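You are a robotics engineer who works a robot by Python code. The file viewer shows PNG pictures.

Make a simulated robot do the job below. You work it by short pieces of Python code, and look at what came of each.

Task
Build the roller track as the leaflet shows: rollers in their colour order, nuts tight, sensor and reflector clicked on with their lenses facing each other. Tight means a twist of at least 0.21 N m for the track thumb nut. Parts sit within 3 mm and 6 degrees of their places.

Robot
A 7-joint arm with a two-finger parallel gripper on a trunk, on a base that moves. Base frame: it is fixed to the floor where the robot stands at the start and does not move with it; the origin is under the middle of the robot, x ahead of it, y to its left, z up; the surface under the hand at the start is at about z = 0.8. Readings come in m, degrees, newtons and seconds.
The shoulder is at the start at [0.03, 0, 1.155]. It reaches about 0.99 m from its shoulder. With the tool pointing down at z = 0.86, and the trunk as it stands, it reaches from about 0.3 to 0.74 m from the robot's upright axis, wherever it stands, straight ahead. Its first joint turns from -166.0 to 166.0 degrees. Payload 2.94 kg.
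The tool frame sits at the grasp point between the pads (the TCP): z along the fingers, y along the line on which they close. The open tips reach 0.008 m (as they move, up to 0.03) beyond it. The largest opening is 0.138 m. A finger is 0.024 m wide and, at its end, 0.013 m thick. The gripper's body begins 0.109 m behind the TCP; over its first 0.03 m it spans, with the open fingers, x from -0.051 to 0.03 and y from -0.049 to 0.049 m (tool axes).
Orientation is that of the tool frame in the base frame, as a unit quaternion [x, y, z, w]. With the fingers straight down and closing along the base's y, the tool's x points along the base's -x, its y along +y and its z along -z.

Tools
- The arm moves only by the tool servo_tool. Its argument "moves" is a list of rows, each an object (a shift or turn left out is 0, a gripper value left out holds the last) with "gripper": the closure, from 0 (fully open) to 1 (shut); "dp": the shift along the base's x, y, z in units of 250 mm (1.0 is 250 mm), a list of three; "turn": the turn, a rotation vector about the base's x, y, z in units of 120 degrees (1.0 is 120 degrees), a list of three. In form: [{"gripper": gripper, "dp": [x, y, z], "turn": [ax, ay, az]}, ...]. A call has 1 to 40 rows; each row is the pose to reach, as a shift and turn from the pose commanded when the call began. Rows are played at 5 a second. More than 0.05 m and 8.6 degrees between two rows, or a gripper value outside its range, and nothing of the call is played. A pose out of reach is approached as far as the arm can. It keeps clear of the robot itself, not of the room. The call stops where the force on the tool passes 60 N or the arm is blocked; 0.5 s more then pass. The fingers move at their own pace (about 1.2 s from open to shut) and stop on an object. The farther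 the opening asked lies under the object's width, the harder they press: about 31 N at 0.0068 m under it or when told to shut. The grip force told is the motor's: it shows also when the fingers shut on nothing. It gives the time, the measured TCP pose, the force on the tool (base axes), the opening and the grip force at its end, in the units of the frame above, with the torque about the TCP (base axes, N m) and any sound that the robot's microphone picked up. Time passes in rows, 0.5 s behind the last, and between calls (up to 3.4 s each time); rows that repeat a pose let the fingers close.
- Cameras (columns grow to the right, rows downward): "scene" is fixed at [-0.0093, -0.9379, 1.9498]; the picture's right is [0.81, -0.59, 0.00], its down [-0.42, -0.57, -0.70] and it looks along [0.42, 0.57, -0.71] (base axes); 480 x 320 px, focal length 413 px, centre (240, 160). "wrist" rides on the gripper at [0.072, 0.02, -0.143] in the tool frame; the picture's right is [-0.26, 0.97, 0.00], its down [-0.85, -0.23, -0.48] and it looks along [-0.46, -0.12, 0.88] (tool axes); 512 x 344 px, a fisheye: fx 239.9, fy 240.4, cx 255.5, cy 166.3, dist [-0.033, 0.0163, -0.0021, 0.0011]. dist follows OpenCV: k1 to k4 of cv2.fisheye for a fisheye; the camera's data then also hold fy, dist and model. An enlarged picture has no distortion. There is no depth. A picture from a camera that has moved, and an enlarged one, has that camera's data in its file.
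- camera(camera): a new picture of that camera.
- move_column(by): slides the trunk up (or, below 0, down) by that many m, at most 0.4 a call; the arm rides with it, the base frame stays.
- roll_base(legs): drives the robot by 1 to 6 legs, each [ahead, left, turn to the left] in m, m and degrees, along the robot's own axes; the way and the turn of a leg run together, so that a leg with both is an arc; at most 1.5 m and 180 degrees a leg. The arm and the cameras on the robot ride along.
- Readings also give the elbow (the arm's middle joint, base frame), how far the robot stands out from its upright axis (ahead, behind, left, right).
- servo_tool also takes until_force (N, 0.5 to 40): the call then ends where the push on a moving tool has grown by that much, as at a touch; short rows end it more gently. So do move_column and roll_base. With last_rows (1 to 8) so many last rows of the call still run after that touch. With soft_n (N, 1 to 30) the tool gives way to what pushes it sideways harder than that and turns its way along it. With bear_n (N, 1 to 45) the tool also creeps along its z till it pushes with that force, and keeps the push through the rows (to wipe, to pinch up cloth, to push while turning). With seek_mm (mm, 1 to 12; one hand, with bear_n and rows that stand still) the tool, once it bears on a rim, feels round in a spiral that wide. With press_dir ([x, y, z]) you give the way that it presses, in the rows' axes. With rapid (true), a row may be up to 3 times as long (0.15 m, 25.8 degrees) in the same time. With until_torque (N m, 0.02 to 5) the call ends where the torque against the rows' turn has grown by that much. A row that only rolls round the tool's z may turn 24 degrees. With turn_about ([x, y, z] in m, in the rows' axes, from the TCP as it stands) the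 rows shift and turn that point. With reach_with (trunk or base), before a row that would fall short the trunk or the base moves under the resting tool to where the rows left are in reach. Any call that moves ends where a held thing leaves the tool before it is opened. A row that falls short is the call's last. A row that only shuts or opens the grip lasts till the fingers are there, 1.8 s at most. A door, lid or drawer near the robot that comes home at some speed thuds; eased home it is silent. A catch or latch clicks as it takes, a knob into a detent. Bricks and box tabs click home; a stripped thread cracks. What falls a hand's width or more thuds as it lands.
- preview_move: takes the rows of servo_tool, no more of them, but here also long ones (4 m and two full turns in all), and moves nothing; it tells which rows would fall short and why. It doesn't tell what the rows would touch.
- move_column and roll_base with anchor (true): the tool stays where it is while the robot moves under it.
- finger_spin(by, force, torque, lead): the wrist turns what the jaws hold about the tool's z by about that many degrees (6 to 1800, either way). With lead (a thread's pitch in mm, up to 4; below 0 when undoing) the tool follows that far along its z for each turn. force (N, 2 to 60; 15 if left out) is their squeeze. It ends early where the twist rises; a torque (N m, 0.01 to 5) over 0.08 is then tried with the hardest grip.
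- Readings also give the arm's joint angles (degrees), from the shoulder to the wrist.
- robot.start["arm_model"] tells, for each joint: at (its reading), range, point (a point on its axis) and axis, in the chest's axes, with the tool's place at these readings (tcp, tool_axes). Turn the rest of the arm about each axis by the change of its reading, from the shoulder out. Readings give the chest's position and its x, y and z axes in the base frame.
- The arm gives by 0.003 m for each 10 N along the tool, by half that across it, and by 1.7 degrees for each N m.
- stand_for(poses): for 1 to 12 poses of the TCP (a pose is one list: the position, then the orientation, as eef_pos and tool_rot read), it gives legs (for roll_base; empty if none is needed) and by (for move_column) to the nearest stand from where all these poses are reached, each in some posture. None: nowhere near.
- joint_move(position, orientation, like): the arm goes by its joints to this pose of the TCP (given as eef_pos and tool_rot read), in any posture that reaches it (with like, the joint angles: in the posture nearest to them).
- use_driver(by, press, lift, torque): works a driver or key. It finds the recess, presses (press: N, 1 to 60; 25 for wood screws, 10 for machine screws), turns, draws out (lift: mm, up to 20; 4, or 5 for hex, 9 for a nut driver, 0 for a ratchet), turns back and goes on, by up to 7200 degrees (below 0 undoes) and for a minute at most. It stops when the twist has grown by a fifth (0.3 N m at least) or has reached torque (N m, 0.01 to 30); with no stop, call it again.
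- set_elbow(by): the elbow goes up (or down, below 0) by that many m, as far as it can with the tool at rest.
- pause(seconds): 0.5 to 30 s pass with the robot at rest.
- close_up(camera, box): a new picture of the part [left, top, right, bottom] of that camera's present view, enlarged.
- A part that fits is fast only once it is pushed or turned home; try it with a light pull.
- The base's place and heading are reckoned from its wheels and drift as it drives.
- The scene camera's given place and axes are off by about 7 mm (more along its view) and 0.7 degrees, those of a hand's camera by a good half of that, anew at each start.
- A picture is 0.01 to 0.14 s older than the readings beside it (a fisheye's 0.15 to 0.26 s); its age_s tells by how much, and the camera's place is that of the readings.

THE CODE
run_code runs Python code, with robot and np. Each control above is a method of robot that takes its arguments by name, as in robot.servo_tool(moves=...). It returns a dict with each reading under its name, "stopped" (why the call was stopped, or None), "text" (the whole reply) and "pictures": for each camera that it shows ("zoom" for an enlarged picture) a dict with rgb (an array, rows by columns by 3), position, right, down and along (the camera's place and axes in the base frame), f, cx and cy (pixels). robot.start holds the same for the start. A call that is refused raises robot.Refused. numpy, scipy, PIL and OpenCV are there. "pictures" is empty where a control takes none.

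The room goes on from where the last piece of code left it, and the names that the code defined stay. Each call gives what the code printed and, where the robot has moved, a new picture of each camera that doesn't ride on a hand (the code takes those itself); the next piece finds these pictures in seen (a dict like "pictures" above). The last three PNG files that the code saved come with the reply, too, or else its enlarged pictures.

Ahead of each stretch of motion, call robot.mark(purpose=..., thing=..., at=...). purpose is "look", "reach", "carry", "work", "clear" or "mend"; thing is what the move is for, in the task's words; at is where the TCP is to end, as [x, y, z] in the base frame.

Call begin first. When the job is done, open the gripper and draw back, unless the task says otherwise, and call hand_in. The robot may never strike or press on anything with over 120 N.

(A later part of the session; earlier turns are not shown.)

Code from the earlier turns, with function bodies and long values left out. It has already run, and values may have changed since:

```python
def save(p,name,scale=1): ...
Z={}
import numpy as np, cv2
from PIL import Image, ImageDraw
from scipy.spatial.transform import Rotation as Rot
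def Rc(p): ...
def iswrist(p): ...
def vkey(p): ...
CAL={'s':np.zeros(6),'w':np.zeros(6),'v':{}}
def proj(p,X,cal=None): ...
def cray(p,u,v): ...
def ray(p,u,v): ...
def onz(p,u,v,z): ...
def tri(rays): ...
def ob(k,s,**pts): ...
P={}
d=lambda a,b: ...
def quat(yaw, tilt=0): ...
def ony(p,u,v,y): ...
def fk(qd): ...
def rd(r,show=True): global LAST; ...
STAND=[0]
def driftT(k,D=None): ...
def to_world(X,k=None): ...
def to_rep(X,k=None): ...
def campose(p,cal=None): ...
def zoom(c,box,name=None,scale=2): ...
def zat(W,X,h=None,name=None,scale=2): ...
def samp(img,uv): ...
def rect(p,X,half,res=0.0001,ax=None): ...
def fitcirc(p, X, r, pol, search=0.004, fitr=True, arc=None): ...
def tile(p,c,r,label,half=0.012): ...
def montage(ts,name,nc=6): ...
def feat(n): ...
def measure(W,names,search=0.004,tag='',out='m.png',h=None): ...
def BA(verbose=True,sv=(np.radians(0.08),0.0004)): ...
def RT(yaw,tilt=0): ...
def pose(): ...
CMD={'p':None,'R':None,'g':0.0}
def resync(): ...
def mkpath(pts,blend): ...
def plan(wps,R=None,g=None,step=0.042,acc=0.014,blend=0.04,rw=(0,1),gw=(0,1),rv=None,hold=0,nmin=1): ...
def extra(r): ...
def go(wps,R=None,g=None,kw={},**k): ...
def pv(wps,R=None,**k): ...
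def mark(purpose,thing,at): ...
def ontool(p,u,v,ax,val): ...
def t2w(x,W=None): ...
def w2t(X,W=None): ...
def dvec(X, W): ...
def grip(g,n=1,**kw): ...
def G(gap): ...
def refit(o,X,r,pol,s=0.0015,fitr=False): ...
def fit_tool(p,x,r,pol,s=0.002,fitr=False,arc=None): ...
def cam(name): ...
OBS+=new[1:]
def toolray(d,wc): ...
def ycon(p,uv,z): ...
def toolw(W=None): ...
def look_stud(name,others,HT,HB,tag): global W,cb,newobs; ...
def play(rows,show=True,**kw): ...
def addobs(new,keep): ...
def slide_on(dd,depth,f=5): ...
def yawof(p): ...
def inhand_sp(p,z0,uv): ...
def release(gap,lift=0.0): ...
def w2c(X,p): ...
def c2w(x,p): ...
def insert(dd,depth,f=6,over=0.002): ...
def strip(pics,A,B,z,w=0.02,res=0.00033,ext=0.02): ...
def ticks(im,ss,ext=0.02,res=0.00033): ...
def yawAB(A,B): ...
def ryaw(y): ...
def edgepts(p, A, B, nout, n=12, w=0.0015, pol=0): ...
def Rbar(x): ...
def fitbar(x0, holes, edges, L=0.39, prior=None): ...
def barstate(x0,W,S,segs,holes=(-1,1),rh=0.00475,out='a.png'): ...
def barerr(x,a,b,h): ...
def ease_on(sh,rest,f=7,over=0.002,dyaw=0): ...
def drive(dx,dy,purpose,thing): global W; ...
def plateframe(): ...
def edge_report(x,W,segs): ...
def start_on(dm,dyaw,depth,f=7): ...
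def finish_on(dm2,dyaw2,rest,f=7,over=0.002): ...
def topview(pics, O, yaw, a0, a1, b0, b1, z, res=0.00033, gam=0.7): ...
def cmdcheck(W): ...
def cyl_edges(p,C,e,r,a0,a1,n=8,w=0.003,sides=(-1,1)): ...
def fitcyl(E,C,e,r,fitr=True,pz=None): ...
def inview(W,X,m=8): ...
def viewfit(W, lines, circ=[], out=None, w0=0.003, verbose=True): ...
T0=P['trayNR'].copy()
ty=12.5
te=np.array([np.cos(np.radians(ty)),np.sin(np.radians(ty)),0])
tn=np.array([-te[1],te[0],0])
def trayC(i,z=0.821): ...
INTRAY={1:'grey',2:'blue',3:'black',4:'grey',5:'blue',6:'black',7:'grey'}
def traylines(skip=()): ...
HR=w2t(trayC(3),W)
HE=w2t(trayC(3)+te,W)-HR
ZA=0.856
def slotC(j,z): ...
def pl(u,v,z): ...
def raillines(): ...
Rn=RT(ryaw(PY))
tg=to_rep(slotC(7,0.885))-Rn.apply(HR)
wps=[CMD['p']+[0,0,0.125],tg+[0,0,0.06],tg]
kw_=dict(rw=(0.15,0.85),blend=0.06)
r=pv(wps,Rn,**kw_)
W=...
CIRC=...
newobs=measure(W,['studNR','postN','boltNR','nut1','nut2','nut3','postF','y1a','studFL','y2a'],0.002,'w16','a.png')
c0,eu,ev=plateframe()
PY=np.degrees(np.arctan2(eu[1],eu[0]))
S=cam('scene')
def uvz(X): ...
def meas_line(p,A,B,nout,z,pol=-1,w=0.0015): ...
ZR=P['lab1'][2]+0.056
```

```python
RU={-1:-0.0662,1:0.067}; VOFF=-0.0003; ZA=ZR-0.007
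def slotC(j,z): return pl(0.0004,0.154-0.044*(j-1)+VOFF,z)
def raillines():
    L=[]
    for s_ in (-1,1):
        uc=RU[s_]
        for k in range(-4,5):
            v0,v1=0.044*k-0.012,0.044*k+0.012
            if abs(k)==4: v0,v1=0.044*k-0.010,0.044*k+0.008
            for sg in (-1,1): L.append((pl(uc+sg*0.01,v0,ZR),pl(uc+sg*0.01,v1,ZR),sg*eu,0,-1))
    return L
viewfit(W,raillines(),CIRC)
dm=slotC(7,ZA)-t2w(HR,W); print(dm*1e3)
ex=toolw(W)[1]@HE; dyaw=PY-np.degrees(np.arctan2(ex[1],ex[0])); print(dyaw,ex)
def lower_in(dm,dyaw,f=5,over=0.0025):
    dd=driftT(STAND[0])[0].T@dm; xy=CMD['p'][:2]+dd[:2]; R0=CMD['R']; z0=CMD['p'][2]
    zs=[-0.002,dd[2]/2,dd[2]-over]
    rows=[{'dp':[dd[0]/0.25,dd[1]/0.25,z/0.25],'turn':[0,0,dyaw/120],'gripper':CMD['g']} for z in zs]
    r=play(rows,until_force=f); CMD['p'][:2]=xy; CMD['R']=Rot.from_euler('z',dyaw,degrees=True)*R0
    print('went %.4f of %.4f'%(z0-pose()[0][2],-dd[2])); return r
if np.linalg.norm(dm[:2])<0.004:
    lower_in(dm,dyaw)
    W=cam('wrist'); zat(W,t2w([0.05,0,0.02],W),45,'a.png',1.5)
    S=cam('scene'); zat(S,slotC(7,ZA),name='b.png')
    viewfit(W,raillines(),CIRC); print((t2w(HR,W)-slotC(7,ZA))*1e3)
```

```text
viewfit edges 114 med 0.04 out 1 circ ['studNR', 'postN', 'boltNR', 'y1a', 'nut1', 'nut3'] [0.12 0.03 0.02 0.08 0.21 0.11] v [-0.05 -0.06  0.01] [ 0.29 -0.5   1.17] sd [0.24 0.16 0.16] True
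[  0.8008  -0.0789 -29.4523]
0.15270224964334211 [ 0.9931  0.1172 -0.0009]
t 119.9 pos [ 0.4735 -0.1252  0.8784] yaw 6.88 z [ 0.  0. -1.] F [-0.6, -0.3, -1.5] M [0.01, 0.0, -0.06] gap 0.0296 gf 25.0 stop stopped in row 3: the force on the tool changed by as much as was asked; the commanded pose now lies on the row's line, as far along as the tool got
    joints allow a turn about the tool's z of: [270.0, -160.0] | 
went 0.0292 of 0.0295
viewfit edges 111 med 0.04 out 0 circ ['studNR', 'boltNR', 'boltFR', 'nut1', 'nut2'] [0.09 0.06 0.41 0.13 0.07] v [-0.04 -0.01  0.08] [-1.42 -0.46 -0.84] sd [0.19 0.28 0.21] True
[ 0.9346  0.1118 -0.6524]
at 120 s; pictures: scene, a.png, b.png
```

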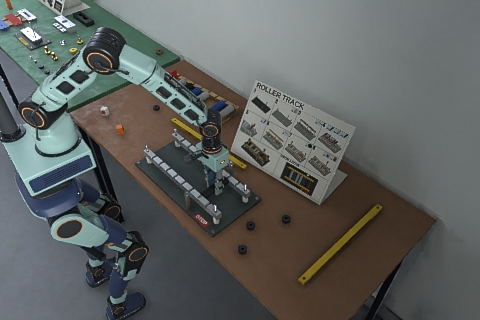

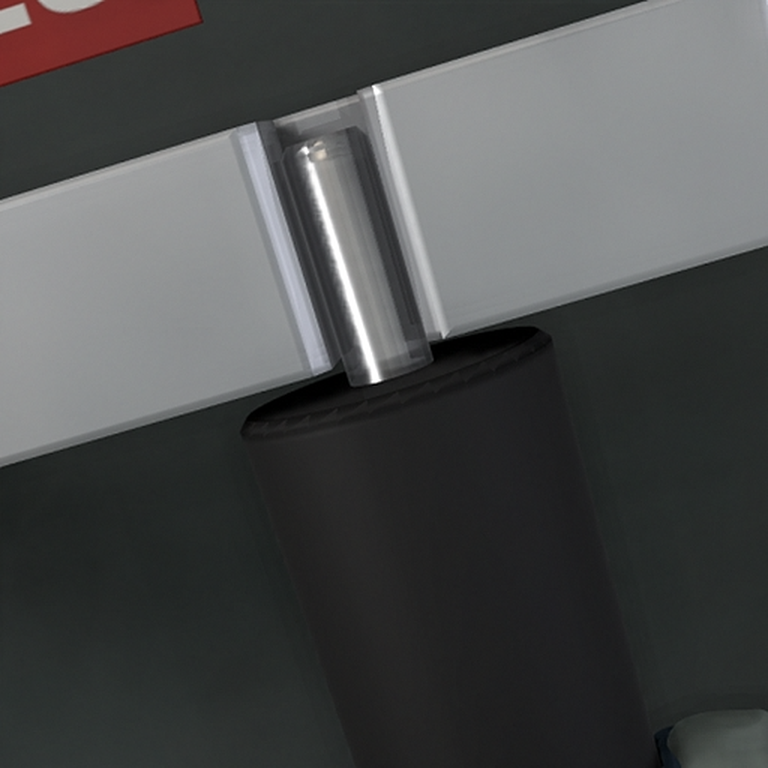

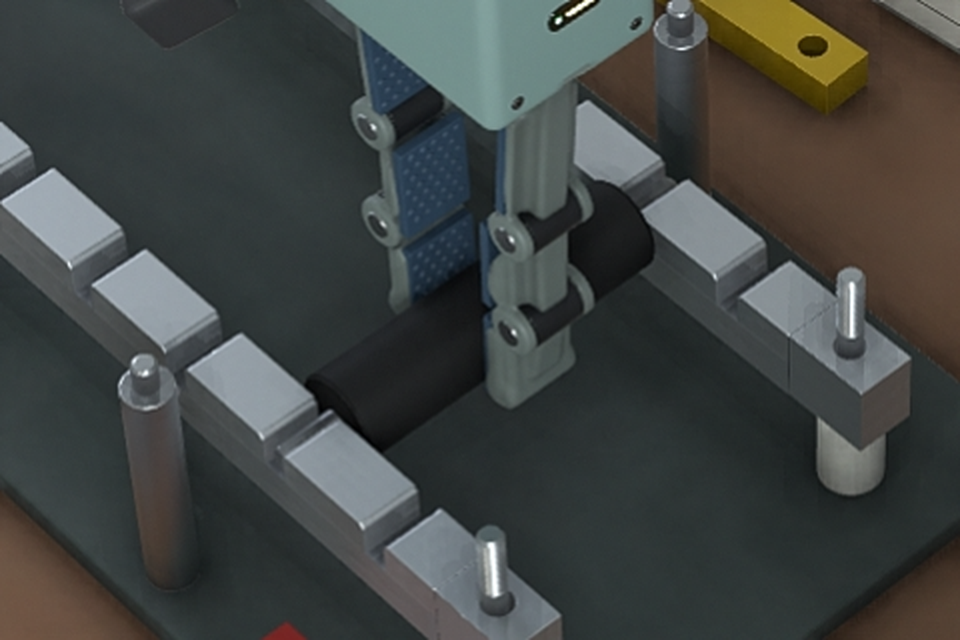

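```python
BIAS_T=np.array([-0.0010,0.0004,0.0]); BIAS_S=np.array([0.0006,-0.0002,0.0])
def pick_roller(i,prev):
    global W,HR,HE
    zt=CMD['R'].apply([0,0,1])
    Rn=RT(ryaw(ty)); tg=to_rep(trayC(i,0.8445))+BIAS_T
    up=CMD['p']-zt*((0.965-CMD['p'][2])/-zt[2])
    wps=[up,tg+[0,0,0.115],tg]; kw_=dict(rw=(0.1,0.7),blend=0.05)
    r=robot.preview_move(moves=plan(wps,Rn,**kw_)); assert 'every row' in r['text'],r['text']
    mark('clear',prev,up); release(0.0368)
    mark('reach',INTRAY[i]+' roller',tg)
    rows=plan(wps,Rn,**kw_); rows+=[dict(rows[-1],gripper=G(0.021))]*2
    r=play(rows); col=INTRAY.pop(i)
    assert not r['stopped'] and 0.027<r['finger_gap']<0.0315
    W=cam('wrist'); ok=viewfit(W,traylines(),out='a.png'); cmdcheck(W)
    HR=w2t(trayC(i),W); HE=w2t(trayC(i)+te,W)-HR; print('in hand',HR*1e3,HE)
    assert ok and np.linalg.norm(HR-[0,0,0.0232])<0.004
    HR[1]=0; HE=np.array([-1,0,HE[2]])
    return col
def hover_roller(j,col,lean=30):
    global W,dm,dyaw
    Rn=Rot.from_rotvec(driftT(STAND[0])[0].T@eu*np.radians(-lean))*RT(ryaw(PY))
    tg=to_rep(slotC(j,0.885))-Rn.apply(HR)+BIAS_S
    wps=[CMD['p']+[0,0,0.12],tg+[0,0,0.06],tg]; kw_=dict(rw=(0.15,0.85),blend=0.06)
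    r=robot.preview_move(moves=plan(wps,Rn,**kw_)); assert 'every row' in r['text'],r['text']
    mark('carry',col+' roller',tg-[0,0,0.029])
    r=go(wps,Rn,**kw_); assert not r['stopped'] and r['finger_gap']>0.027
    W=cam('wrist'); ok=viewfit(W,raillines(),CIRC,out='b.png'); cmdcheck(W)
    dm=slotC(j,ZA-0.0005)-t2w(HR,W); ex=toolw(W)[1]@HE; dyaw=PY-np.degrees(np.arctan2(ex[1],ex[0])); print('dm',dm*1e3,'dyaw',dyaw,'pitch',ex[2])
    assert ok and np.linalg.norm(dm[:2])<0.004 and abs(dyaw)<1
col=pick_roller(2,'black roller'); hover_roller(6,col)
S=cam('scene'); zat(S,slotC(6,0.88),name='c.png')
```

```text
t 126.0 pos [0.7465 0.2759 0.8434] yaw 12.06 z [-0.0018 -0.0022 -1.    ] F [-0.1, 0.5, -0.2] M [0.02, -0.05, -0.01] gap 0.0292 gf 30.2 stop None
   err mm [ 0.3 -0.6 -1.1] deg [-0.13  0.1  -0.02] mean force: [0.13, 0.19, -0.12] | joints allow a turn about the tool's z of: [200.0, -190.0]
viewfit edges 150 med 0.11 out 1 circ [] [] v [-0.19  0.57  0.1 ] [ 3.27 -0.14  0.95] sd [0.42 0.16 0.17] True
true-cmd mm [ 1.15 -0.97 -1.52] deg [-0.56  0.78  0.07]
in hand [-0.3134  0.7381 21.9699] [-0.9999 -0.0013 -0.0154]
t 130.1 pos [ 0.4667 -0.0712  0.9051] yaw 6.65 z [ 0.0579 -0.4961 -0.8663] F [0.0, 0.5, -0.8] M [0.03, -0.04, 0.02] gap 0.0292 gf 30.5 stop None
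   err mm [ 0.6 -1.2  1.1] deg [0.03 0.   0.18] joints allow a turn about the tool's z of: [270.0, -210.0]
viewfit edges 89 med 0.04 out 0 circ ['studNR', 'studFR', 'postN', 'postF', 'boltNR', 'boltFR', 'nut1', 'nut3'] [0.11 0.06 0.42 0.13 0.07 0.76 0.13 0.05] v [ 0.01 -0.02 -0.01] [ 0.68  0.84 -1.9 ] sd [0.18 0.23 0.19] True
true-cmd mm [-0.47 -0.25  0.05] deg [-0.24  0.02  0.13]
dm [ -0.1498   0.5209 -29.744 ] dyaw -0.5748290398323048 pitch 0.01242607177783159
at 130 s; pictures: scene, a.png, b.png, c.png
```

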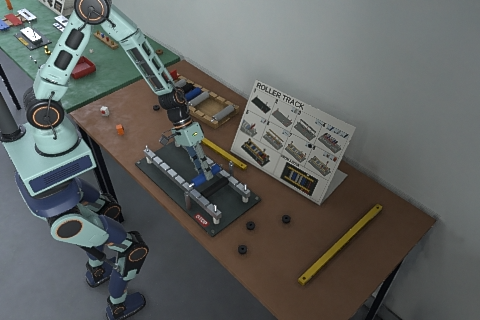

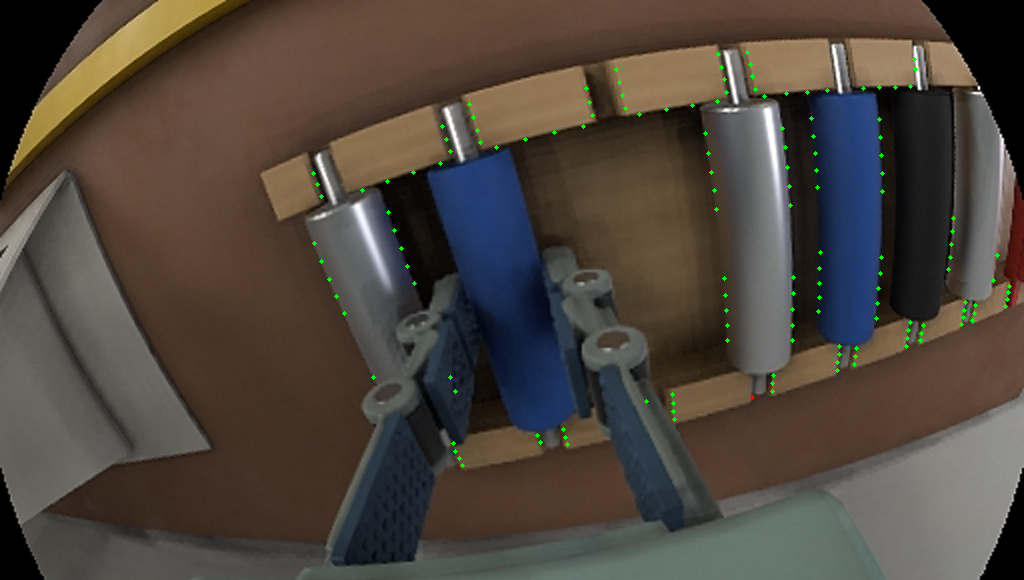

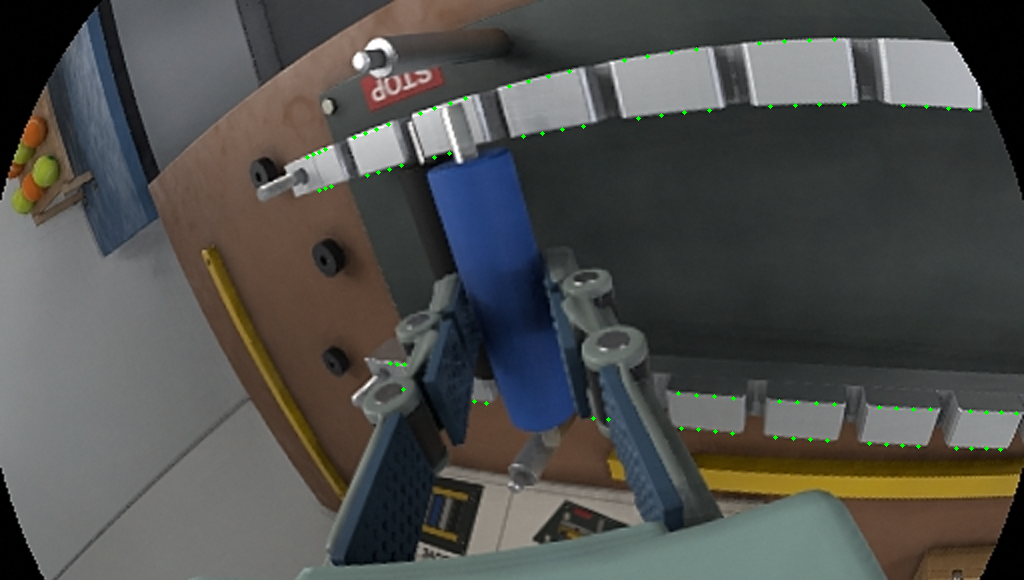

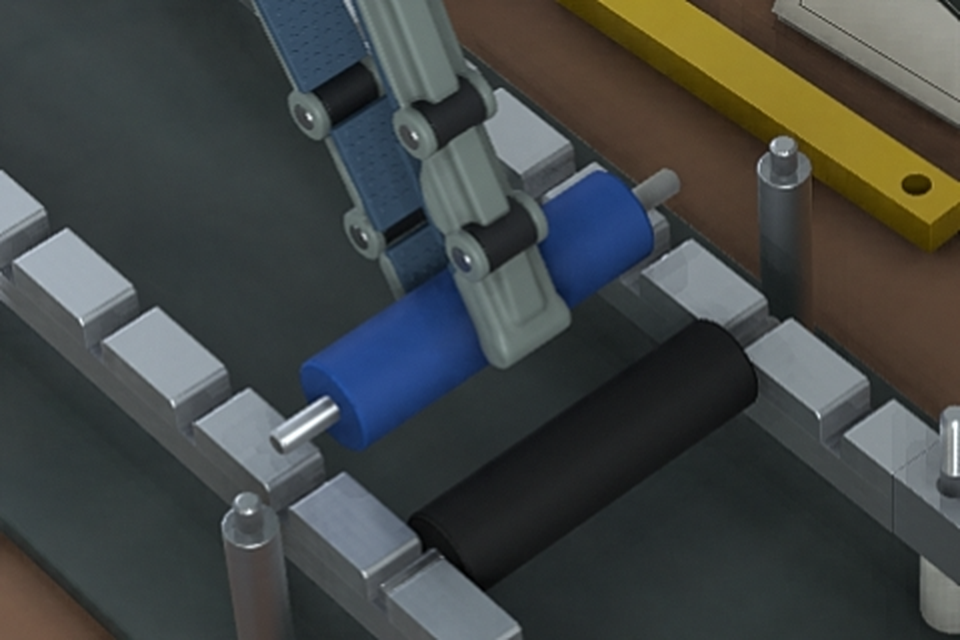

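```python
def checkcyl(j):
    S=cam('scene'); C=t2w(HR,W)
    E=cyl_edges(zat(S,C),C,eu,0.015,-0.047,-0.025,5,0.002)+cyl_edges(zat(S,C),C,eu,0.015,0.025,0.047,5,0.002)
    E+=cyl_edges(zat(W,C-0.035*eu,42),C,eu,0.015,-0.048,-0.025,6,0.002)+cyl_edges(zat(W,C+0.035*eu,42),C,eu,0.015,0.035,0.05,6,0.002)
    c,e,r,m=fitcyl(E,C,eu,0.015,False,0.0015); print('cyl off v %.2f z %.2f'%((c-C)@ev*1e3,(c-C)[2]*1e3),'dyaw %.2f pitch %.4f'%(PY-np.degrees(np.arctan2(e[1],e[0])),e[2]),round(m,2),len(E))
    return c-C,PY-np.degrees(np.arctan2(e[1],e[0]))
dc,dy2=checkcyl(6)
def seat_roller(j,dyaw):
    global W
    r=lower_in(dm,dyaw)
    W=cam('wrist'); viewfit(W,raillines(),CIRC); cmdcheck(W); e=t2w(HR,W)-slotC(j,ZA-0.0005); print('seat err',e*1e3)
    ts=[cv2.resize(zat(W,t2w([0.05,0,0.02],W),45)['rgb'],(480,480),interpolation=cv2.INTER_AREA)]
    S=cam('scene'); ts.append(cv2.resize(zat(S,slotC(j,ZA))['rgb'],(720,480),interpolation=cv2.INTER_CUBIC))
    Image.fromarray(np.hstack(ts)).save('c.png'); return e
if np.linalg.norm(dc)<0.0015: seat_roller(6,-0.25)
```

```text
cyl off v 0.29 z 0.07 dyaw -0.17 pitch 0.0023 0.16 43
t 132.2 pos [ 0.466  -0.0711  0.8751] yaw 6.34 z [ 0.0526 -0.4983 -0.8654] F [0.5, 0.9, 0.4] M [-0.07, 0.01, -0.03] gap 0.0292 gf 30.0 stop stopped in row 3: the force on the tool changed by as much as was asked; the commanded pose now lies on the row's line, as far along as the tool got
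    joints allow a turn about the tool's z of: [270.0, -220.0] | 
went 0.0289 of 0.0297
viewfit edges 86 med 0.05 out 0 circ ['boltFR', 'y1b'] [0.17 2.43] v [-0.15  0.13 -0.  ] [-0.05 -0.14 -1.09] sd [0.2  0.49 0.27] True
true-cmd mm [-0.55 -2.92 -0.7 ] deg [-0.34  0.19 -0.09]
seat err [-0.2073 -2.727   0.0829]
at 132 s; pictures: scene, c.png
```

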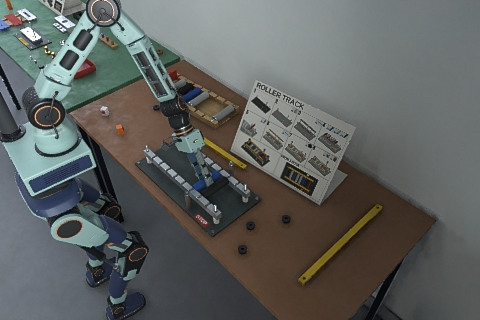

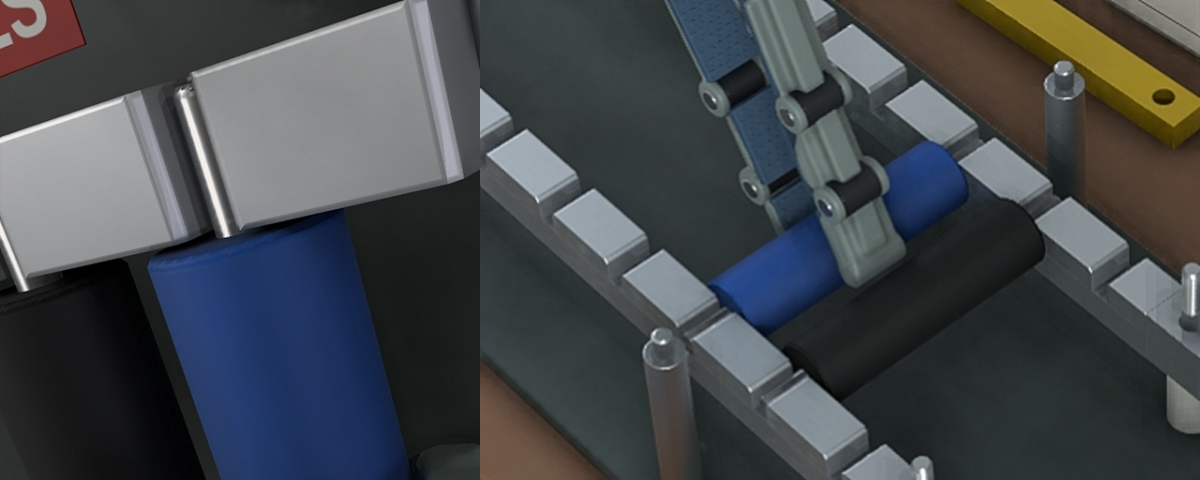

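```python
PLACED={7:'black',6:'blue'}
_rl=raillines
def tracklines():
    L=_rl()
    for j,c in PLACED.items():
        if c!='black':
            C=slotC(j,ZA-0.0005); L.append((C-0.048*eu,C-0.025*eu,None,0.015,(-1,1)))
    return L
def initview(W):
    CAL['v'][vkey(W)]=np.zeros(6); p,R=toolw(W); Rd=driftT(STAND[0])[0]
    CAL['v'][vkey(W)]=np.r_[0,0,0,0.6*Rd.T@(to_world(CMD['p']+[-0.0004,0,-0.0003])-p)]
src=open('lib5.py').read().replace("k=vkey(W); CAL['v'].setdefault(k,np.zeros(6))","k=vkey(W)\n    if k not in CAL['v']: initview(W)\n    v0=CAL['v'][k].copy(); VF.clear()").replace("v[:3]/np.radians(0.25),v[3:]/0.0013]","v[:3]/np.radians(0.15),(v[3:]-v0[3:])/0.0012]").replace("    return ok","    VF.update(sd=sd,nc=len(Cc))\n    return ok")
VF={}; exec(src); open('lib5.py','w').write(src)
def hover_roller(j,col,lean=30):
    global W,dm,dyaw
    Rn=Rot.from_rotvec(driftT(STAND[0])[0].T@eu*np.radians(-lean))*RT(ryaw(PY))
    tg=to_rep(slotC(j,0.885))-Rn.apply(HR)+BIAS_S
    wps=[CMD['p']+[0,0,0.12],tg+[0,0,0.06],tg]; kw_=dict(rw=(0.15,0.85),blend=0.06)
    r=robot.preview_move(moves=plan(wps,Rn,**kw_)); assert 'every row' in r['text'],r['text']
    mark('carry',col+' roller',tg-[0,0,0.029])
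    r=go(wps,Rn,**kw_); assert not r['stopped'] and r['finger_gap']>0.027
    W=cam('wrist'); ok=viewfit(W,tracklines(),CIRC,out='b.png'); cmdcheck(W)
    dc,dyaw=checkcyl(j)
    dm=slotC(j,ZA-0.0005)-t2w(HR,W); print('dm',dm*1e3)
    assert ok and np.linalg.norm(dm[:2])<0.003 and abs(dyaw)<0.8 and np.linalg.norm(dc)<0.0015 and VF['nc']>=3
    dm=dm-dc*0.5
def seat_roller(j,col):
    global W
    r=lower_in(dm,dyaw)
    W=cam('wrist'); viewfit(W,tracklines(),CIRC); e=t2w(HR,W)-slotC(j,ZA-0.0005); print('seat err',e*1e3)
    ts=[cv2.resize(zat(W,t2w([0.05,0,0.02],W),45)['rgb'],(480,480),interpolation=cv2.INTER_AREA)]
    S=cam('scene'); ts.append(cv2.resize(zat(S,slotC(j,ZA))['rgb'],(720,480),interpolation=cv2.INTER_CUBIC))
    Image.fromarray(np.hstack(ts)).save('c.png'); PLACED[j]=col; return e
col=pick_roller(1,'blue roller'); hover_roller(5,col); seat_roller(5,col)
```

```text
t 137.3 pos [0.7573 0.2277 0.8427] yaw 12.06 z [ 0.0004 -0.004  -1.    ] F [0.4, 0.3, 0.2] M [0.01, 0.01, 0.01] gap 0.0292 gf 25.1 stop None
   err mm [ 0.6  0.1 -1.8] deg [-0.23 -0.02 -0.02] mean force: [-0.15, -0.33, -0.03] | joints allow a turn about the tool's z of: [200.0, -180.0]
viewfit edges 92 med 0.15 out 2 circ [] [] v [ 0.06 -0.38 -0.03] [ 0.78 -2.08 -0.58] sd [0.43 0.3  0.3 ] True
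true-cmd mm [ 1.46 -1.64 -1.1 ] deg [-0.36 -0.33 -0.08]
in hand [ 0.2908  1.4735 22.3851] [-1.      0.0014  0.0044]
t 140.9 pos [ 0.4606 -0.0263  0.9037] yaw 6.43 z [ 0.0549 -0.4964 -0.8663] F [0.3, -1.5, -1.8] M [0.0, 0.0, -0.04] gap 0.0292 gf 25.0 stop None
   err mm [-1.1 -0.3 -0.7] deg [ 0.03  0.05 -0.07] joints allow a turn about the tool's z of: [260.0, -210.0]
viewfit edges 107 med 0.04 out 0 circ ['studNR', 'studFR', 'postN', 'boltNR', 'boltFR', 'y1b', 'nut3'] [0.07 0.09 0.42 0.11 1.27 0.02 0.25] v [ 0.04  0.06 -0.04] [-0.91  1.62  0.26] sd [0.12 0.25 0.16] True
true-cmd mm [-3.05  1.08 -0.96] deg [-0.21  0.01 -0.16]
cyl off v 0.10 z 0.09 dyaw 0.10 pitch -0.0002 0.47 31
dm [  2.494   -0.7838 -28.7347]
t 143.1 pos [ 0.4635 -0.0271  0.8744] yaw 6.43 z [ 0.0549 -0.4964 -0.8663] F [-0.7, -0.3, -1.4] M [-0.02, 0.0, -0.01] gap 0.0292 gf 25.7 stop stopped in row 3: the force on the tool changed by as much as was asked; the commanded pose now lies on the row's line, as far along as the tool got
    joints allow a turn about the tool's z of: [260.0, -220.0] | 
went 0.0300 of 0.0288
viewfit edges 109 med 0.05 out 1 circ ['studNR', 'studFR', 'postN', 'y1b', 'nut1', 'nut3'] [0.14 0.16 0.59 0.53 0.13 0.24] v [0.   0.04 0.03] [-0.32  0.63  0.17] sd [0.15 0.22 0.2 ] True
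seat err [ 0.2423 -1.3264 -0.8117]
at 143 s; pictures: scene, a.png, b.png, c.png
```

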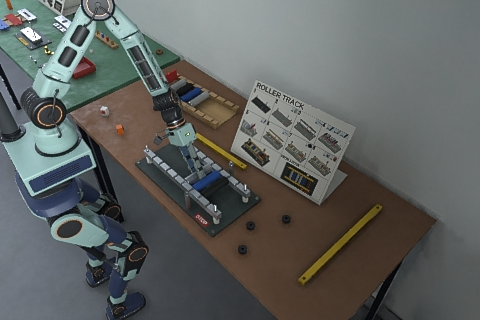

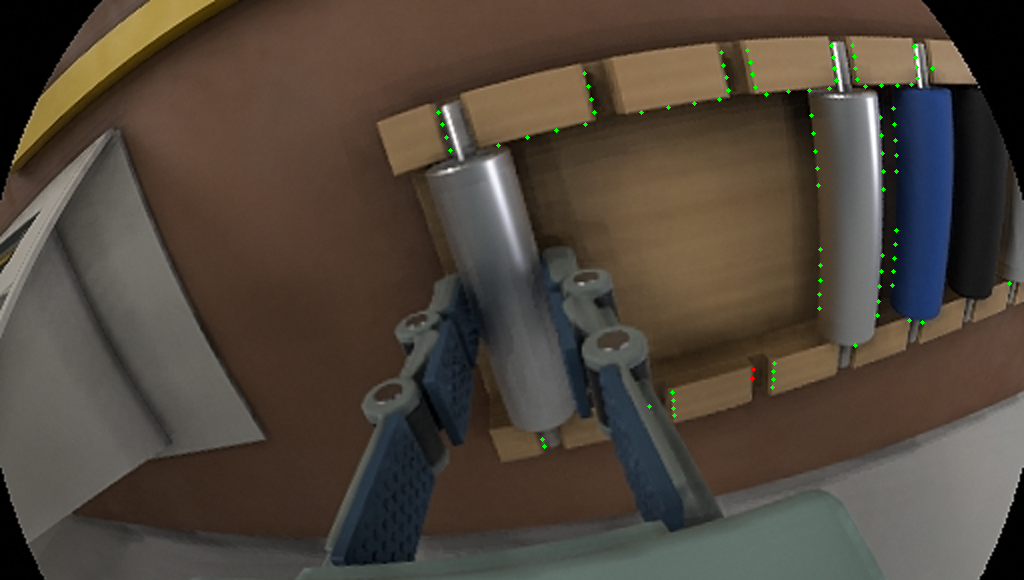

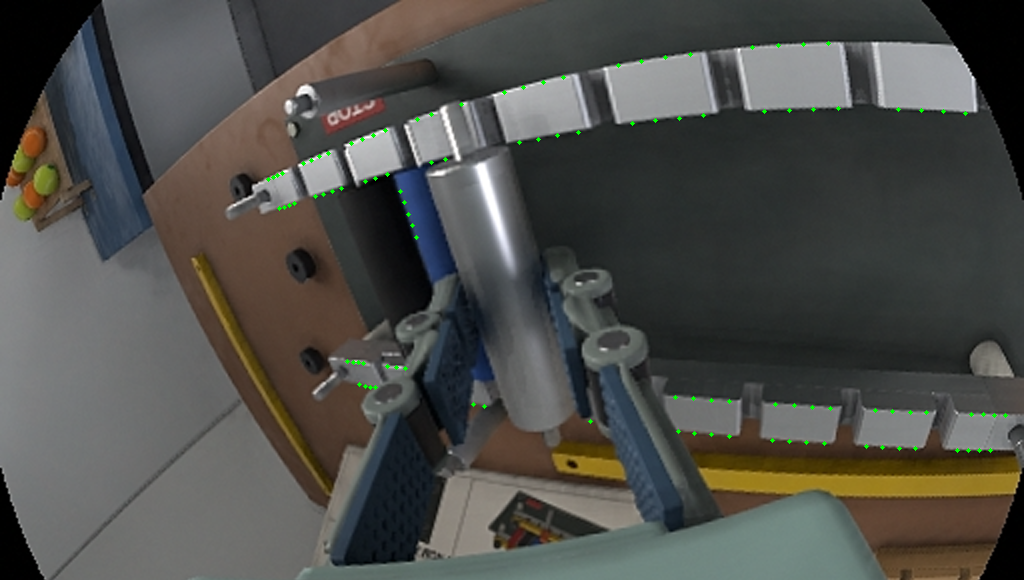

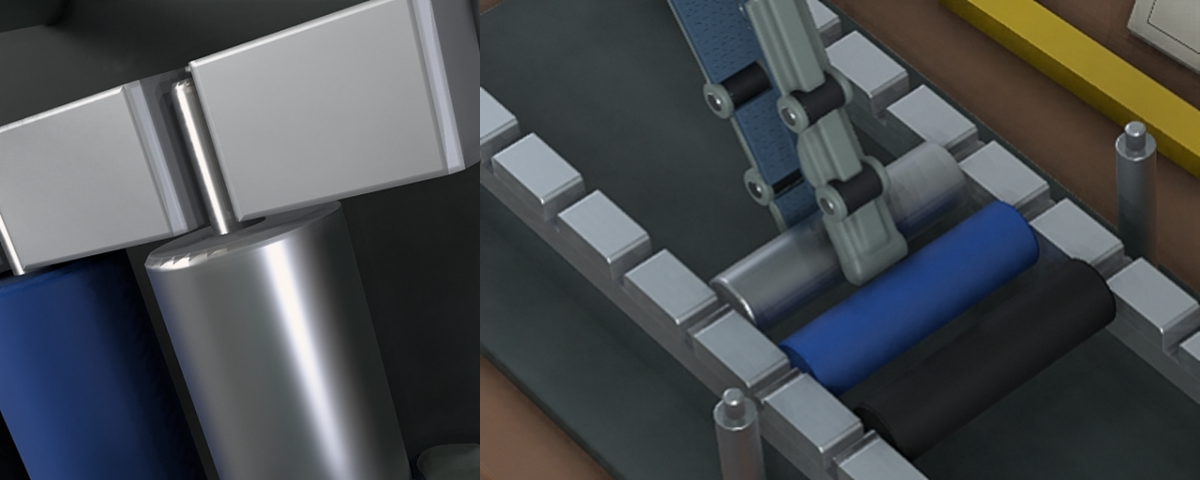

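```python
BIAS_T=np.array([-0.0010,0.0008,0.0]); BIAS_S=np.array([0.0012,0.0,0.0])
col=pick_roller(4,'grey roller'); hover_roller(4,col); seat_roller(4,col)
import os
def only(*keep):
    for f in ['a.png','b.png','c.png','m.png']:
        if f not in keep and os.path.exists(f): os.remove(f)
only('c.png')
```

```text
t 148.8 pos [0.7264 0.3744 0.8435] yaw 12.29 z [ 0.0022 -0.0018 -1.    ] F [0.8, 0.5, -0.2] M [0.0, 0.06, 0.01] gap 0.0297 gf 24.9 stop None
   err mm [ 1.2 -0.4 -1. ] deg [-0.1  -0.13  0.21] mean force: [-0.5, -0.07, 0.29] | joints allow a turn about the tool's z of: [190.0, -200.0]
viewfit edges 137 med 0.07 out 3 circ [] [] v [0.07 0.01 0.  ] [ 1.48 -0.08 -2.67] sd [0.19 0.16 0.13] True
true-cmd mm [ 2.05 -0.39 -2.22] deg [-0.18 -0.03  0.14]
in hand [ 1.1117 -0.1083 21.2823] [-1.     -0.0024 -0.0002]
t 152.9 pos [0.4579 0.0179 0.9019] yaw 6.34 z [ 0.0526 -0.4983 -0.8654] F [0.1, 0.1, -2.3] M [0.04, 0.0, 0.02] gap 0.0297 gf 24.7 stop None
   err mm [-0.3  0.4 -1.5] deg [-0.08  0.13 -0.21] joints allow a turn about the tool's z of: [260.0, -220.0]
viewfit edges 125 med 0.06 out 1 circ ['studNR', 'studFL', 'studFR', 'postN', 'y1b', 'nut1', 'nut2', 'nut3'] [0.23 0.32 0.18 0.62 0.2  0.23 0.11 0.23] v [-0.14  0.17  0.03] [-0.26  1.19 -1.74] sd [0.17 0.23 0.18] True
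true-cmd mm [-1.96  1.32 -1.96] deg [-0.36  0.2  -0.27]
cyl off v -0.25 z -1.05 dyaw 0.34 pitch -0.0030 0.3 37
dm [  0.888   -1.1983 -27.7564]
t 155.0 pos [0.4582 0.0173 0.8752] yaw 7.03 z [ 0.0595 -0.4975 -0.8654] F [-0.8, 0.5, 0.9] M [0.0, 0.01, -0.02] gap 0.0297 gf 25.4 stop stopped in row 3: the force on the tool changed by as much as was asked; the commanded pose now lies on the row's line, as far along as the tool got
    joints allow a turn about the tool's z of: [260.0, -230.0] | 
went 0.0282 of 0.0272
viewfit edges 130 med 0.06 out 0 circ ['studNR', 'boltNR', 'boltFR', 'y1b', 'nut3'] [0.26 0.39 1.2  0.31 0.26] v [0.09 0.04 0.  ] [-0.01  1.56 -0.41] sd [0.16 0.23 0.21] True
seat err [ 0.6448 -0.193   0.925 ]
at 155 s; pictures: scene, c.png
```

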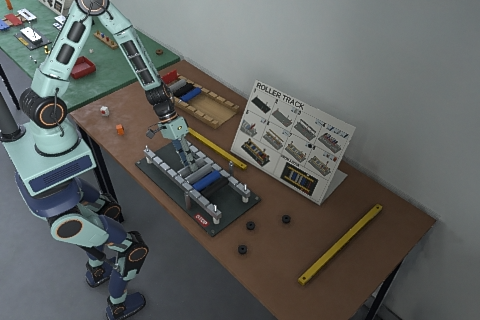

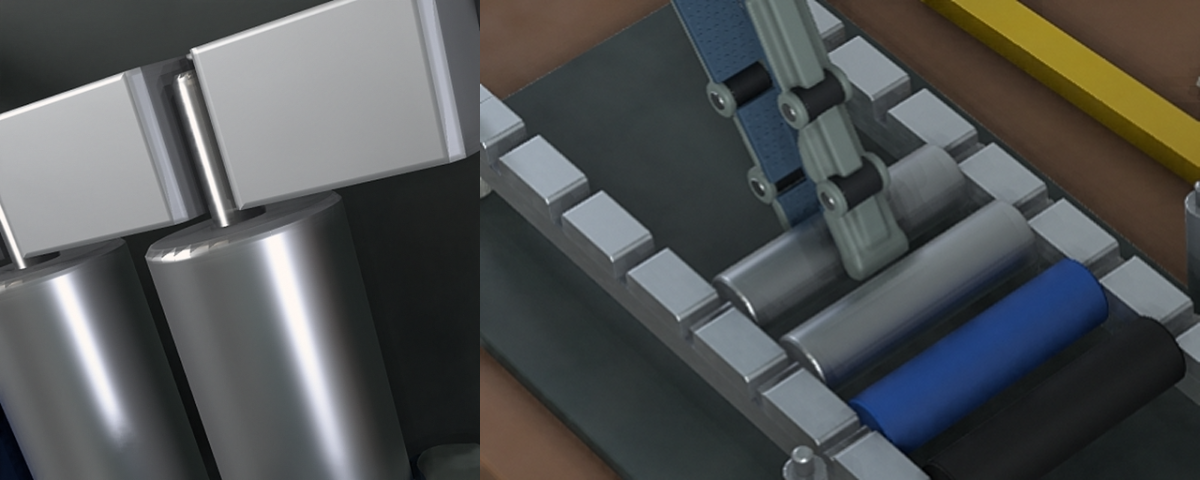

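```python
col=pick_roller(5,'grey roller'); hover_roller(3,col); seat_roller(3,col); only('c.png')
```

```text
t 160.7 pos [0.7161 0.4234 0.8435] yaw 12.06 z [-0.002  -0.0002 -1.    ] F [-0.2, -0.8, -0.4] M [0.06, 0.04, 0.0] gap 0.0297 gf 30.9 stop None
   err mm [ 1.3 -0.4 -1. ] deg [-0.01  0.11 -0.02] mean force: [-0.18, 0.12, -0.14] | joints allow a turn about the tool's z of: [190.0, -200.0]
viewfit edges 117 med 0.07 out 0 circ [] [] v [ 0.09 -0.01  0.02] [1.68 0.19 0.73] sd [0.19 0.24 0.16] True
true-cmd mm [ 1.46 -1.54  0.39] deg [-0.12  0.11 -0.03]
in hand [ 0.2424  0.8615 23.8898] [-1.      0.0006 -0.0024]
t 164.7 pos [0.4524 0.0607 0.9061] yaw 6.40 z [ 0.0569 -0.498  -0.8653] F [0.2, 0.0, -1.0] M [0.01, 0.0, 0.0] gap 0.0297 gf 30.6 stop None
   err mm [ 0.1 -1.7  0.4] deg [-0.07 -0.06 -0.04] joints allow a turn about the tool's z of: [250.0, -220.0]
viewfit edges 128 med 0.06 out 2 circ ['studNL', 'studNR', 'studFL', 'studFR', 'postN', 'boltNR', 'boltFL', 'y1b', 'nut1'] [0.14 0.32 0.24 0.17 0.7  0.45 0.98 0.04 0.28] v [-0.17  0.26 -0.02] [-0.09  0.72  0.33] sd [0.15 0.18 0.16] True
true-cmd mm [-0.8  -0.86 -0.33] deg [-0.32  0.14 -0.26]
cyl off v 0.63 z 0.67 dyaw 0.16 pitch -0.0007 0.15 42
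dm [ -0.3017   0.9771 -29.3819]
t 166.5 pos [0.4521 0.0616 0.8758] yaw 6.94 z [ 0.0571 -0.4994 -0.8645] F [0.6, -0.2, 3.0] M [-0.02, 0.01, 0.01] gap 0.0297 gf 30.2 stop None
   err mm [ 0.1 -1.5  2.3] deg [-0.2   0.16  0.21] joints allow a turn about the tool's z of: [250.0, -230.0]
went 0.0299 of 0.0297
viewfit edges 142 med 0.06 out 0 circ ['studNL', 'postF', 'boltNR', 'y1b'] [0.17 0.31 0.7  0.34] v [ 0.03  0.09 -0.06] [0.03 0.13 1.12] sd [0.14 0.15 0.15] True
seat err [-0.2874 -0.7588 -0.3666]
at 167 s; pictures: scene, c.png
```

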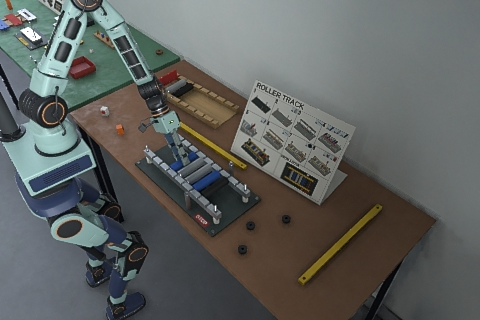

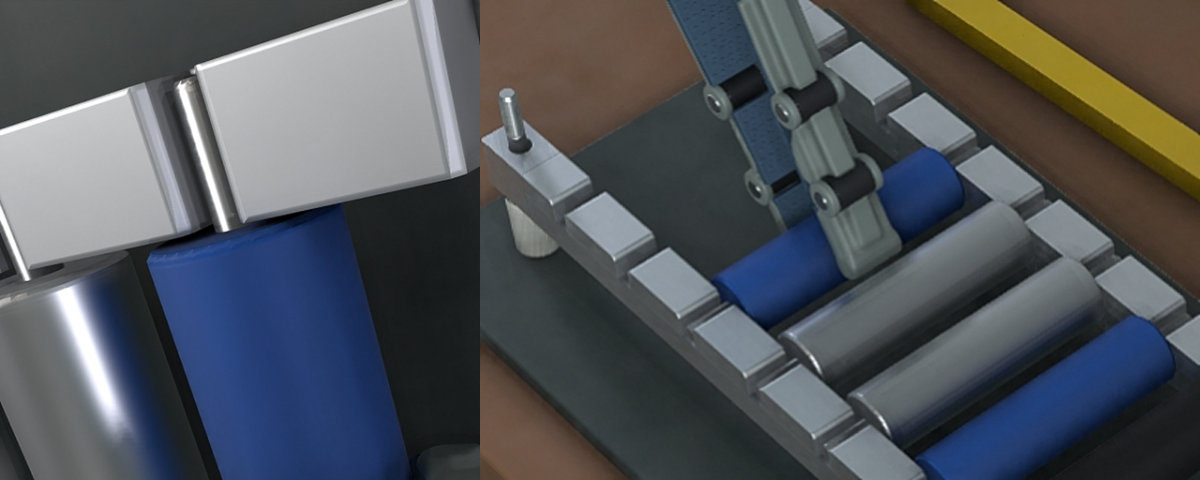

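```python
S=cam('scene'); C8=trayC(8,0.84); p=zat(S,C8,20,'b.png',2)
w1=[o[0] for o in OBS if o[4]=='w1' and o[1]=='railLb']
im=rect(p,C8-0.0035*tn,0.09,0.0002,(te,np.array([0,0,-1.])))[250:650].copy()
for a in range(-80,81,10): cv2.line(im,(450+5*a,0),(450+5*a,8),(0,255,255),1)
for z in range(800,881,10):
    yy=200-(z-840)*5; cv2.line(im,(0,yy),(8,yy),(0,255,255),1); cv2.putText(im,str(z),(10,yy+4),cv2.FONT_HERSHEY_SIMPLEX,0.4,(0,255,255),1)
Image.fromarray(im).save('a.png')
Wp=[o[0] for o in OBS if o[4]=='w2']
pics=[Z['g2']]
Image.fromarray(topview(pics,T0,ty,-0.01,0.06,0.34,0.41,0.8248,0.0001)).save('c.png')
```

```text
at 167 s; pictures: b.png, a.png, c.png
```

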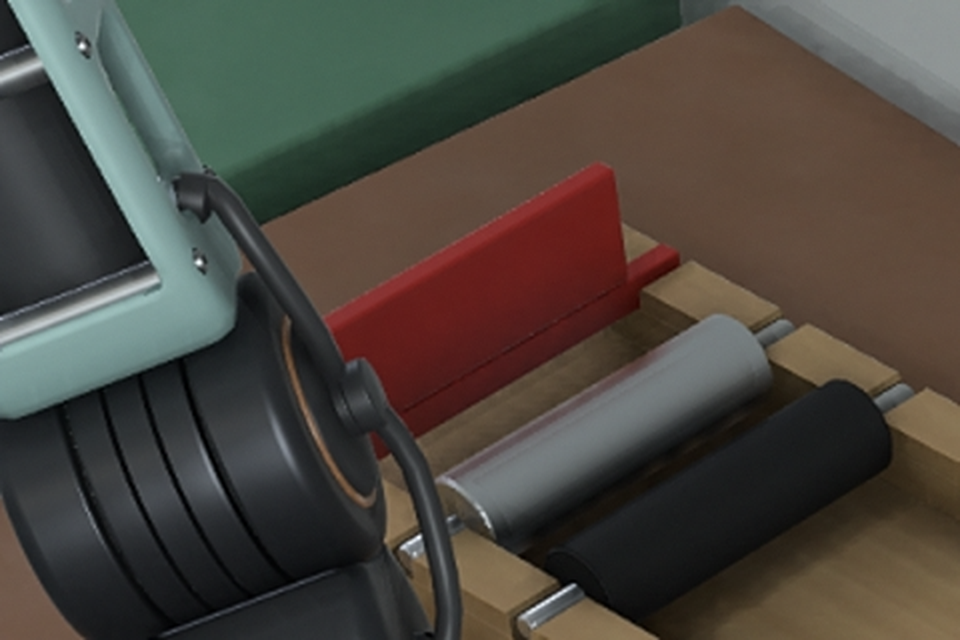

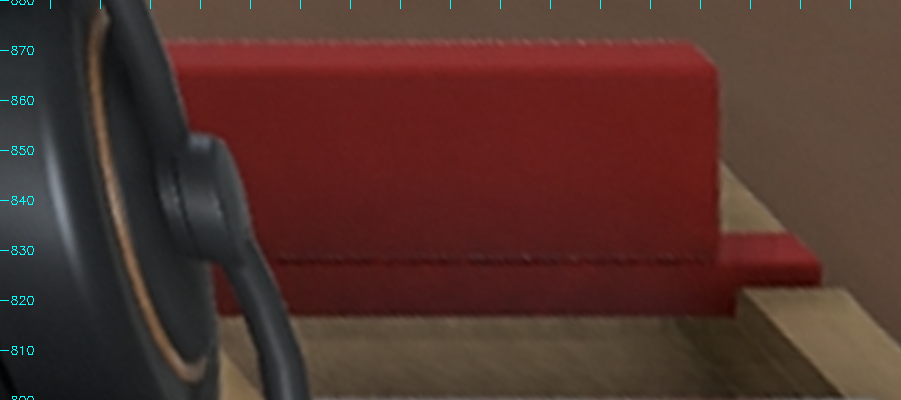

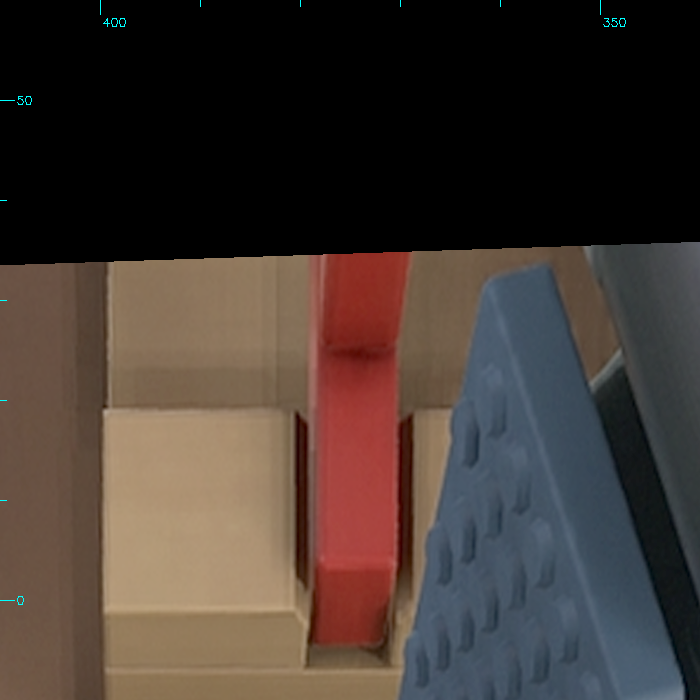

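```python
col=pick_roller(7,'blue roller'); hover_roller(2,col); seat_roller(2,col); only('c.png')
```

```text
t 172.6 pos [0.6951 0.5223 0.8429] yaw 12.06 z [ 0.  0. -1.] F [-1.1, -2.0, 0.8] M [-0.02, -0.12, 0.06] gap 0.0293 gf 24.8 stop None
   err mm [ 1.3  0.6 -1.6] deg [-0.    0.   -0.02] mean force: [0.18, -0.56, 0.87] | joints allow a turn about the tool's z of: [180.0, -210.0]
viewfit edges 87 med 0.04 out 5 circ [] [] v [ 0.1  -0.08 -0.06] [ 2.39 -1.    0.23] sd [0.2  0.16 0.26] True
true-cmd mm [ 1.19 -1.57 -1.58] deg [-0.19  0.01 -0.06]
in hand [ 0.0073  0.8651 21.922 ] [-1.      0.001  -0.0009]
t 176.5 pos [0.4483 0.1058 0.9031] yaw 6.47 z [ 0.0532 -0.5016 -0.8635] F [0.3, 0.4, -2.0] M [0.0, 0.01, -0.02] gap 0.0293 gf 25.3 stop None
   err mm [ 1.1  0.7 -0.9] deg [-0.31  0.15 -0.1 ] joints allow a turn about the tool's z of: [240.0, -230.0]
viewfit edges 127 med 0.07 out 0 circ ['studNL', 'studFL', 'boltNR', 'boltFR', 'boltFL', 'nut1', 'nut3'] [0.89 0.32 0.35 0.18 0.05 0.42 0.83] v [ 0.01  0.04 -0.02] [-0.44  1.19  2.29] sd [0.18 0.16 0.18] True
true-cmd mm [0.3  1.05 1.64] deg [-0.32  0.14 -0.29]
cyl off v -0.83 z -1.23 dyaw 0.19 pitch -0.0017 0.24 38
dm [ -1.3923  -0.9502 -31.3539]
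t 178.7 pos [0.4464 0.1045 0.8725] yaw 6.81 z [ 0.0565 -0.4978 -0.8654] F [0.3, -1.2, 0.5] M [-0.02, 0.03, -0.11] gap 0.0293 gf 25.0 stop stopped in row 3: the force on the tool changed by as much as was asked; the commanded pose now lies on the row's line, as far along as the tool got
    joints allow a turn about the tool's z of: [240.0, -240.0] | 
went 0.0315 of 0.0307
viewfit edges 143 med 0.06 out 1 circ ['studFR', 'postF', 'boltFL', 'nut3'] [0.11 0.28 0.17 0.46] v [ 0.01  0.14 -0.01] [-0.14  1.26 -1.05] sd [0.17 0.19 0.17] True
seat err [-0.9823 -0.4793 -0.6221]
at 179 s; pictures: scene, c.png
```

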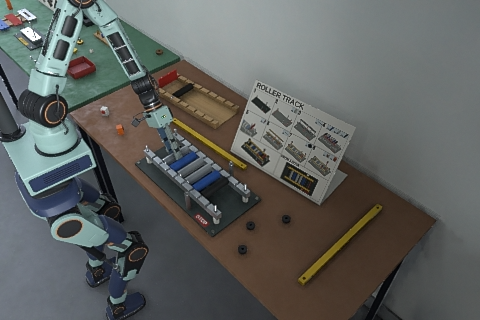

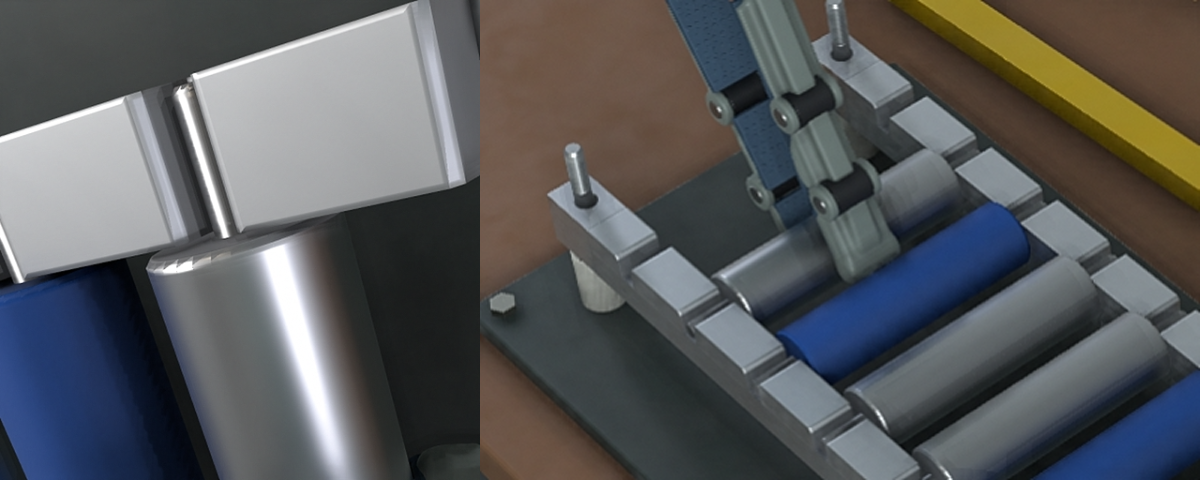

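```python
col=pick_roller(6,'grey roller'); hover_roller(1,col); seat_roller(1,col); only('c.png')
```

```text
t 184.2 pos [0.7026 0.4726 0.8445] yaw 12.17 z [ 0.0002 -0.002  -1.    ] F [0.7, -1.7, 0.8] M [0.01, -0.08, -0.01] gap 0.0296 gf 24.8 stop None
   err mm [-1.7 -0.2  0. ] deg [-0.11 -0.01  0.09] mean force: [0.3, -1.2, -0.09] | joints allow a turn about the tool's z of: [180.0, -210.0]
viewfit edges 119 med 0.15 out 0 circ [] [] v [-0.05 -0.08 -0.09] [ 1.39  0.99 -2.18] sd [0.21 0.22 0.17] True
true-cmd mm [ 0.38 -0.27 -1.57] deg [-0.42  0.1  -0.11]
in hand [-0.575  -0.4939 21.9271] [-1.      0.0019 -0.0033]
t 188.1 pos [0.4428 0.1484 0.9051] yaw 6.88 z [ 0.0526 -0.4964 -0.8665] F [0.9, 0.6, -0.7] M [0.03, -0.03, -0.01] gap 0.0296 gf 25.1 stop None
   err mm [ 1.1 -0.4  1.1] deg [0.01 0.36 0.2 ] joints allow a turn about the tool's z of: [230.0, -230.0]
viewfit edges 139 med 0.09 out 0 circ ['studNL', 'studFR', 'boltFL', 'y1a'] [0.89 0.19 0.12 0.15] v [-0.14  0.15  0.02] [-0.22  0.95 -0.93] sd [0.21 0.2  0.21] True
true-cmd mm [0.19 0.21 0.39] deg [-0.12  0.45  0.04]
cyl off v -0.54 z -1.13 dyaw -0.29 pitch -0.0044 0.23 44
dm [ -1.2471  -0.184  -30.0536]
t 190.2 pos [0.4396 0.1476 0.8766] yaw 6.34 z [ 0.0526 -0.5    -0.8644] F [0.5, 0.2, 1.2] M [0.01, 0.09, 0.07] gap 0.0296 gf 25.3 stop stopped in row 3: the force on the tool changed by as much as was asked; the commanded pose now lies on the row's line, as far along as the tool got
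    joints allow a turn about the tool's z of: [230.0, -240.0] | 
went 0.0274 of 0.0295
viewfit edges 153 med 0.09 out 1 circ ['studNL', 'studFL', 'boltFR', 'boltFL', 'y1a'] [0.78 0.33 1.03 0.26 0.37] v [-0.03  0.23  0.03] [-1.56  1.29 -0.26] sd [0.17 0.18 0.18] True
seat err [-1.4609  0.142   1.3554]
at 190 s; pictures: scene, c.png
```

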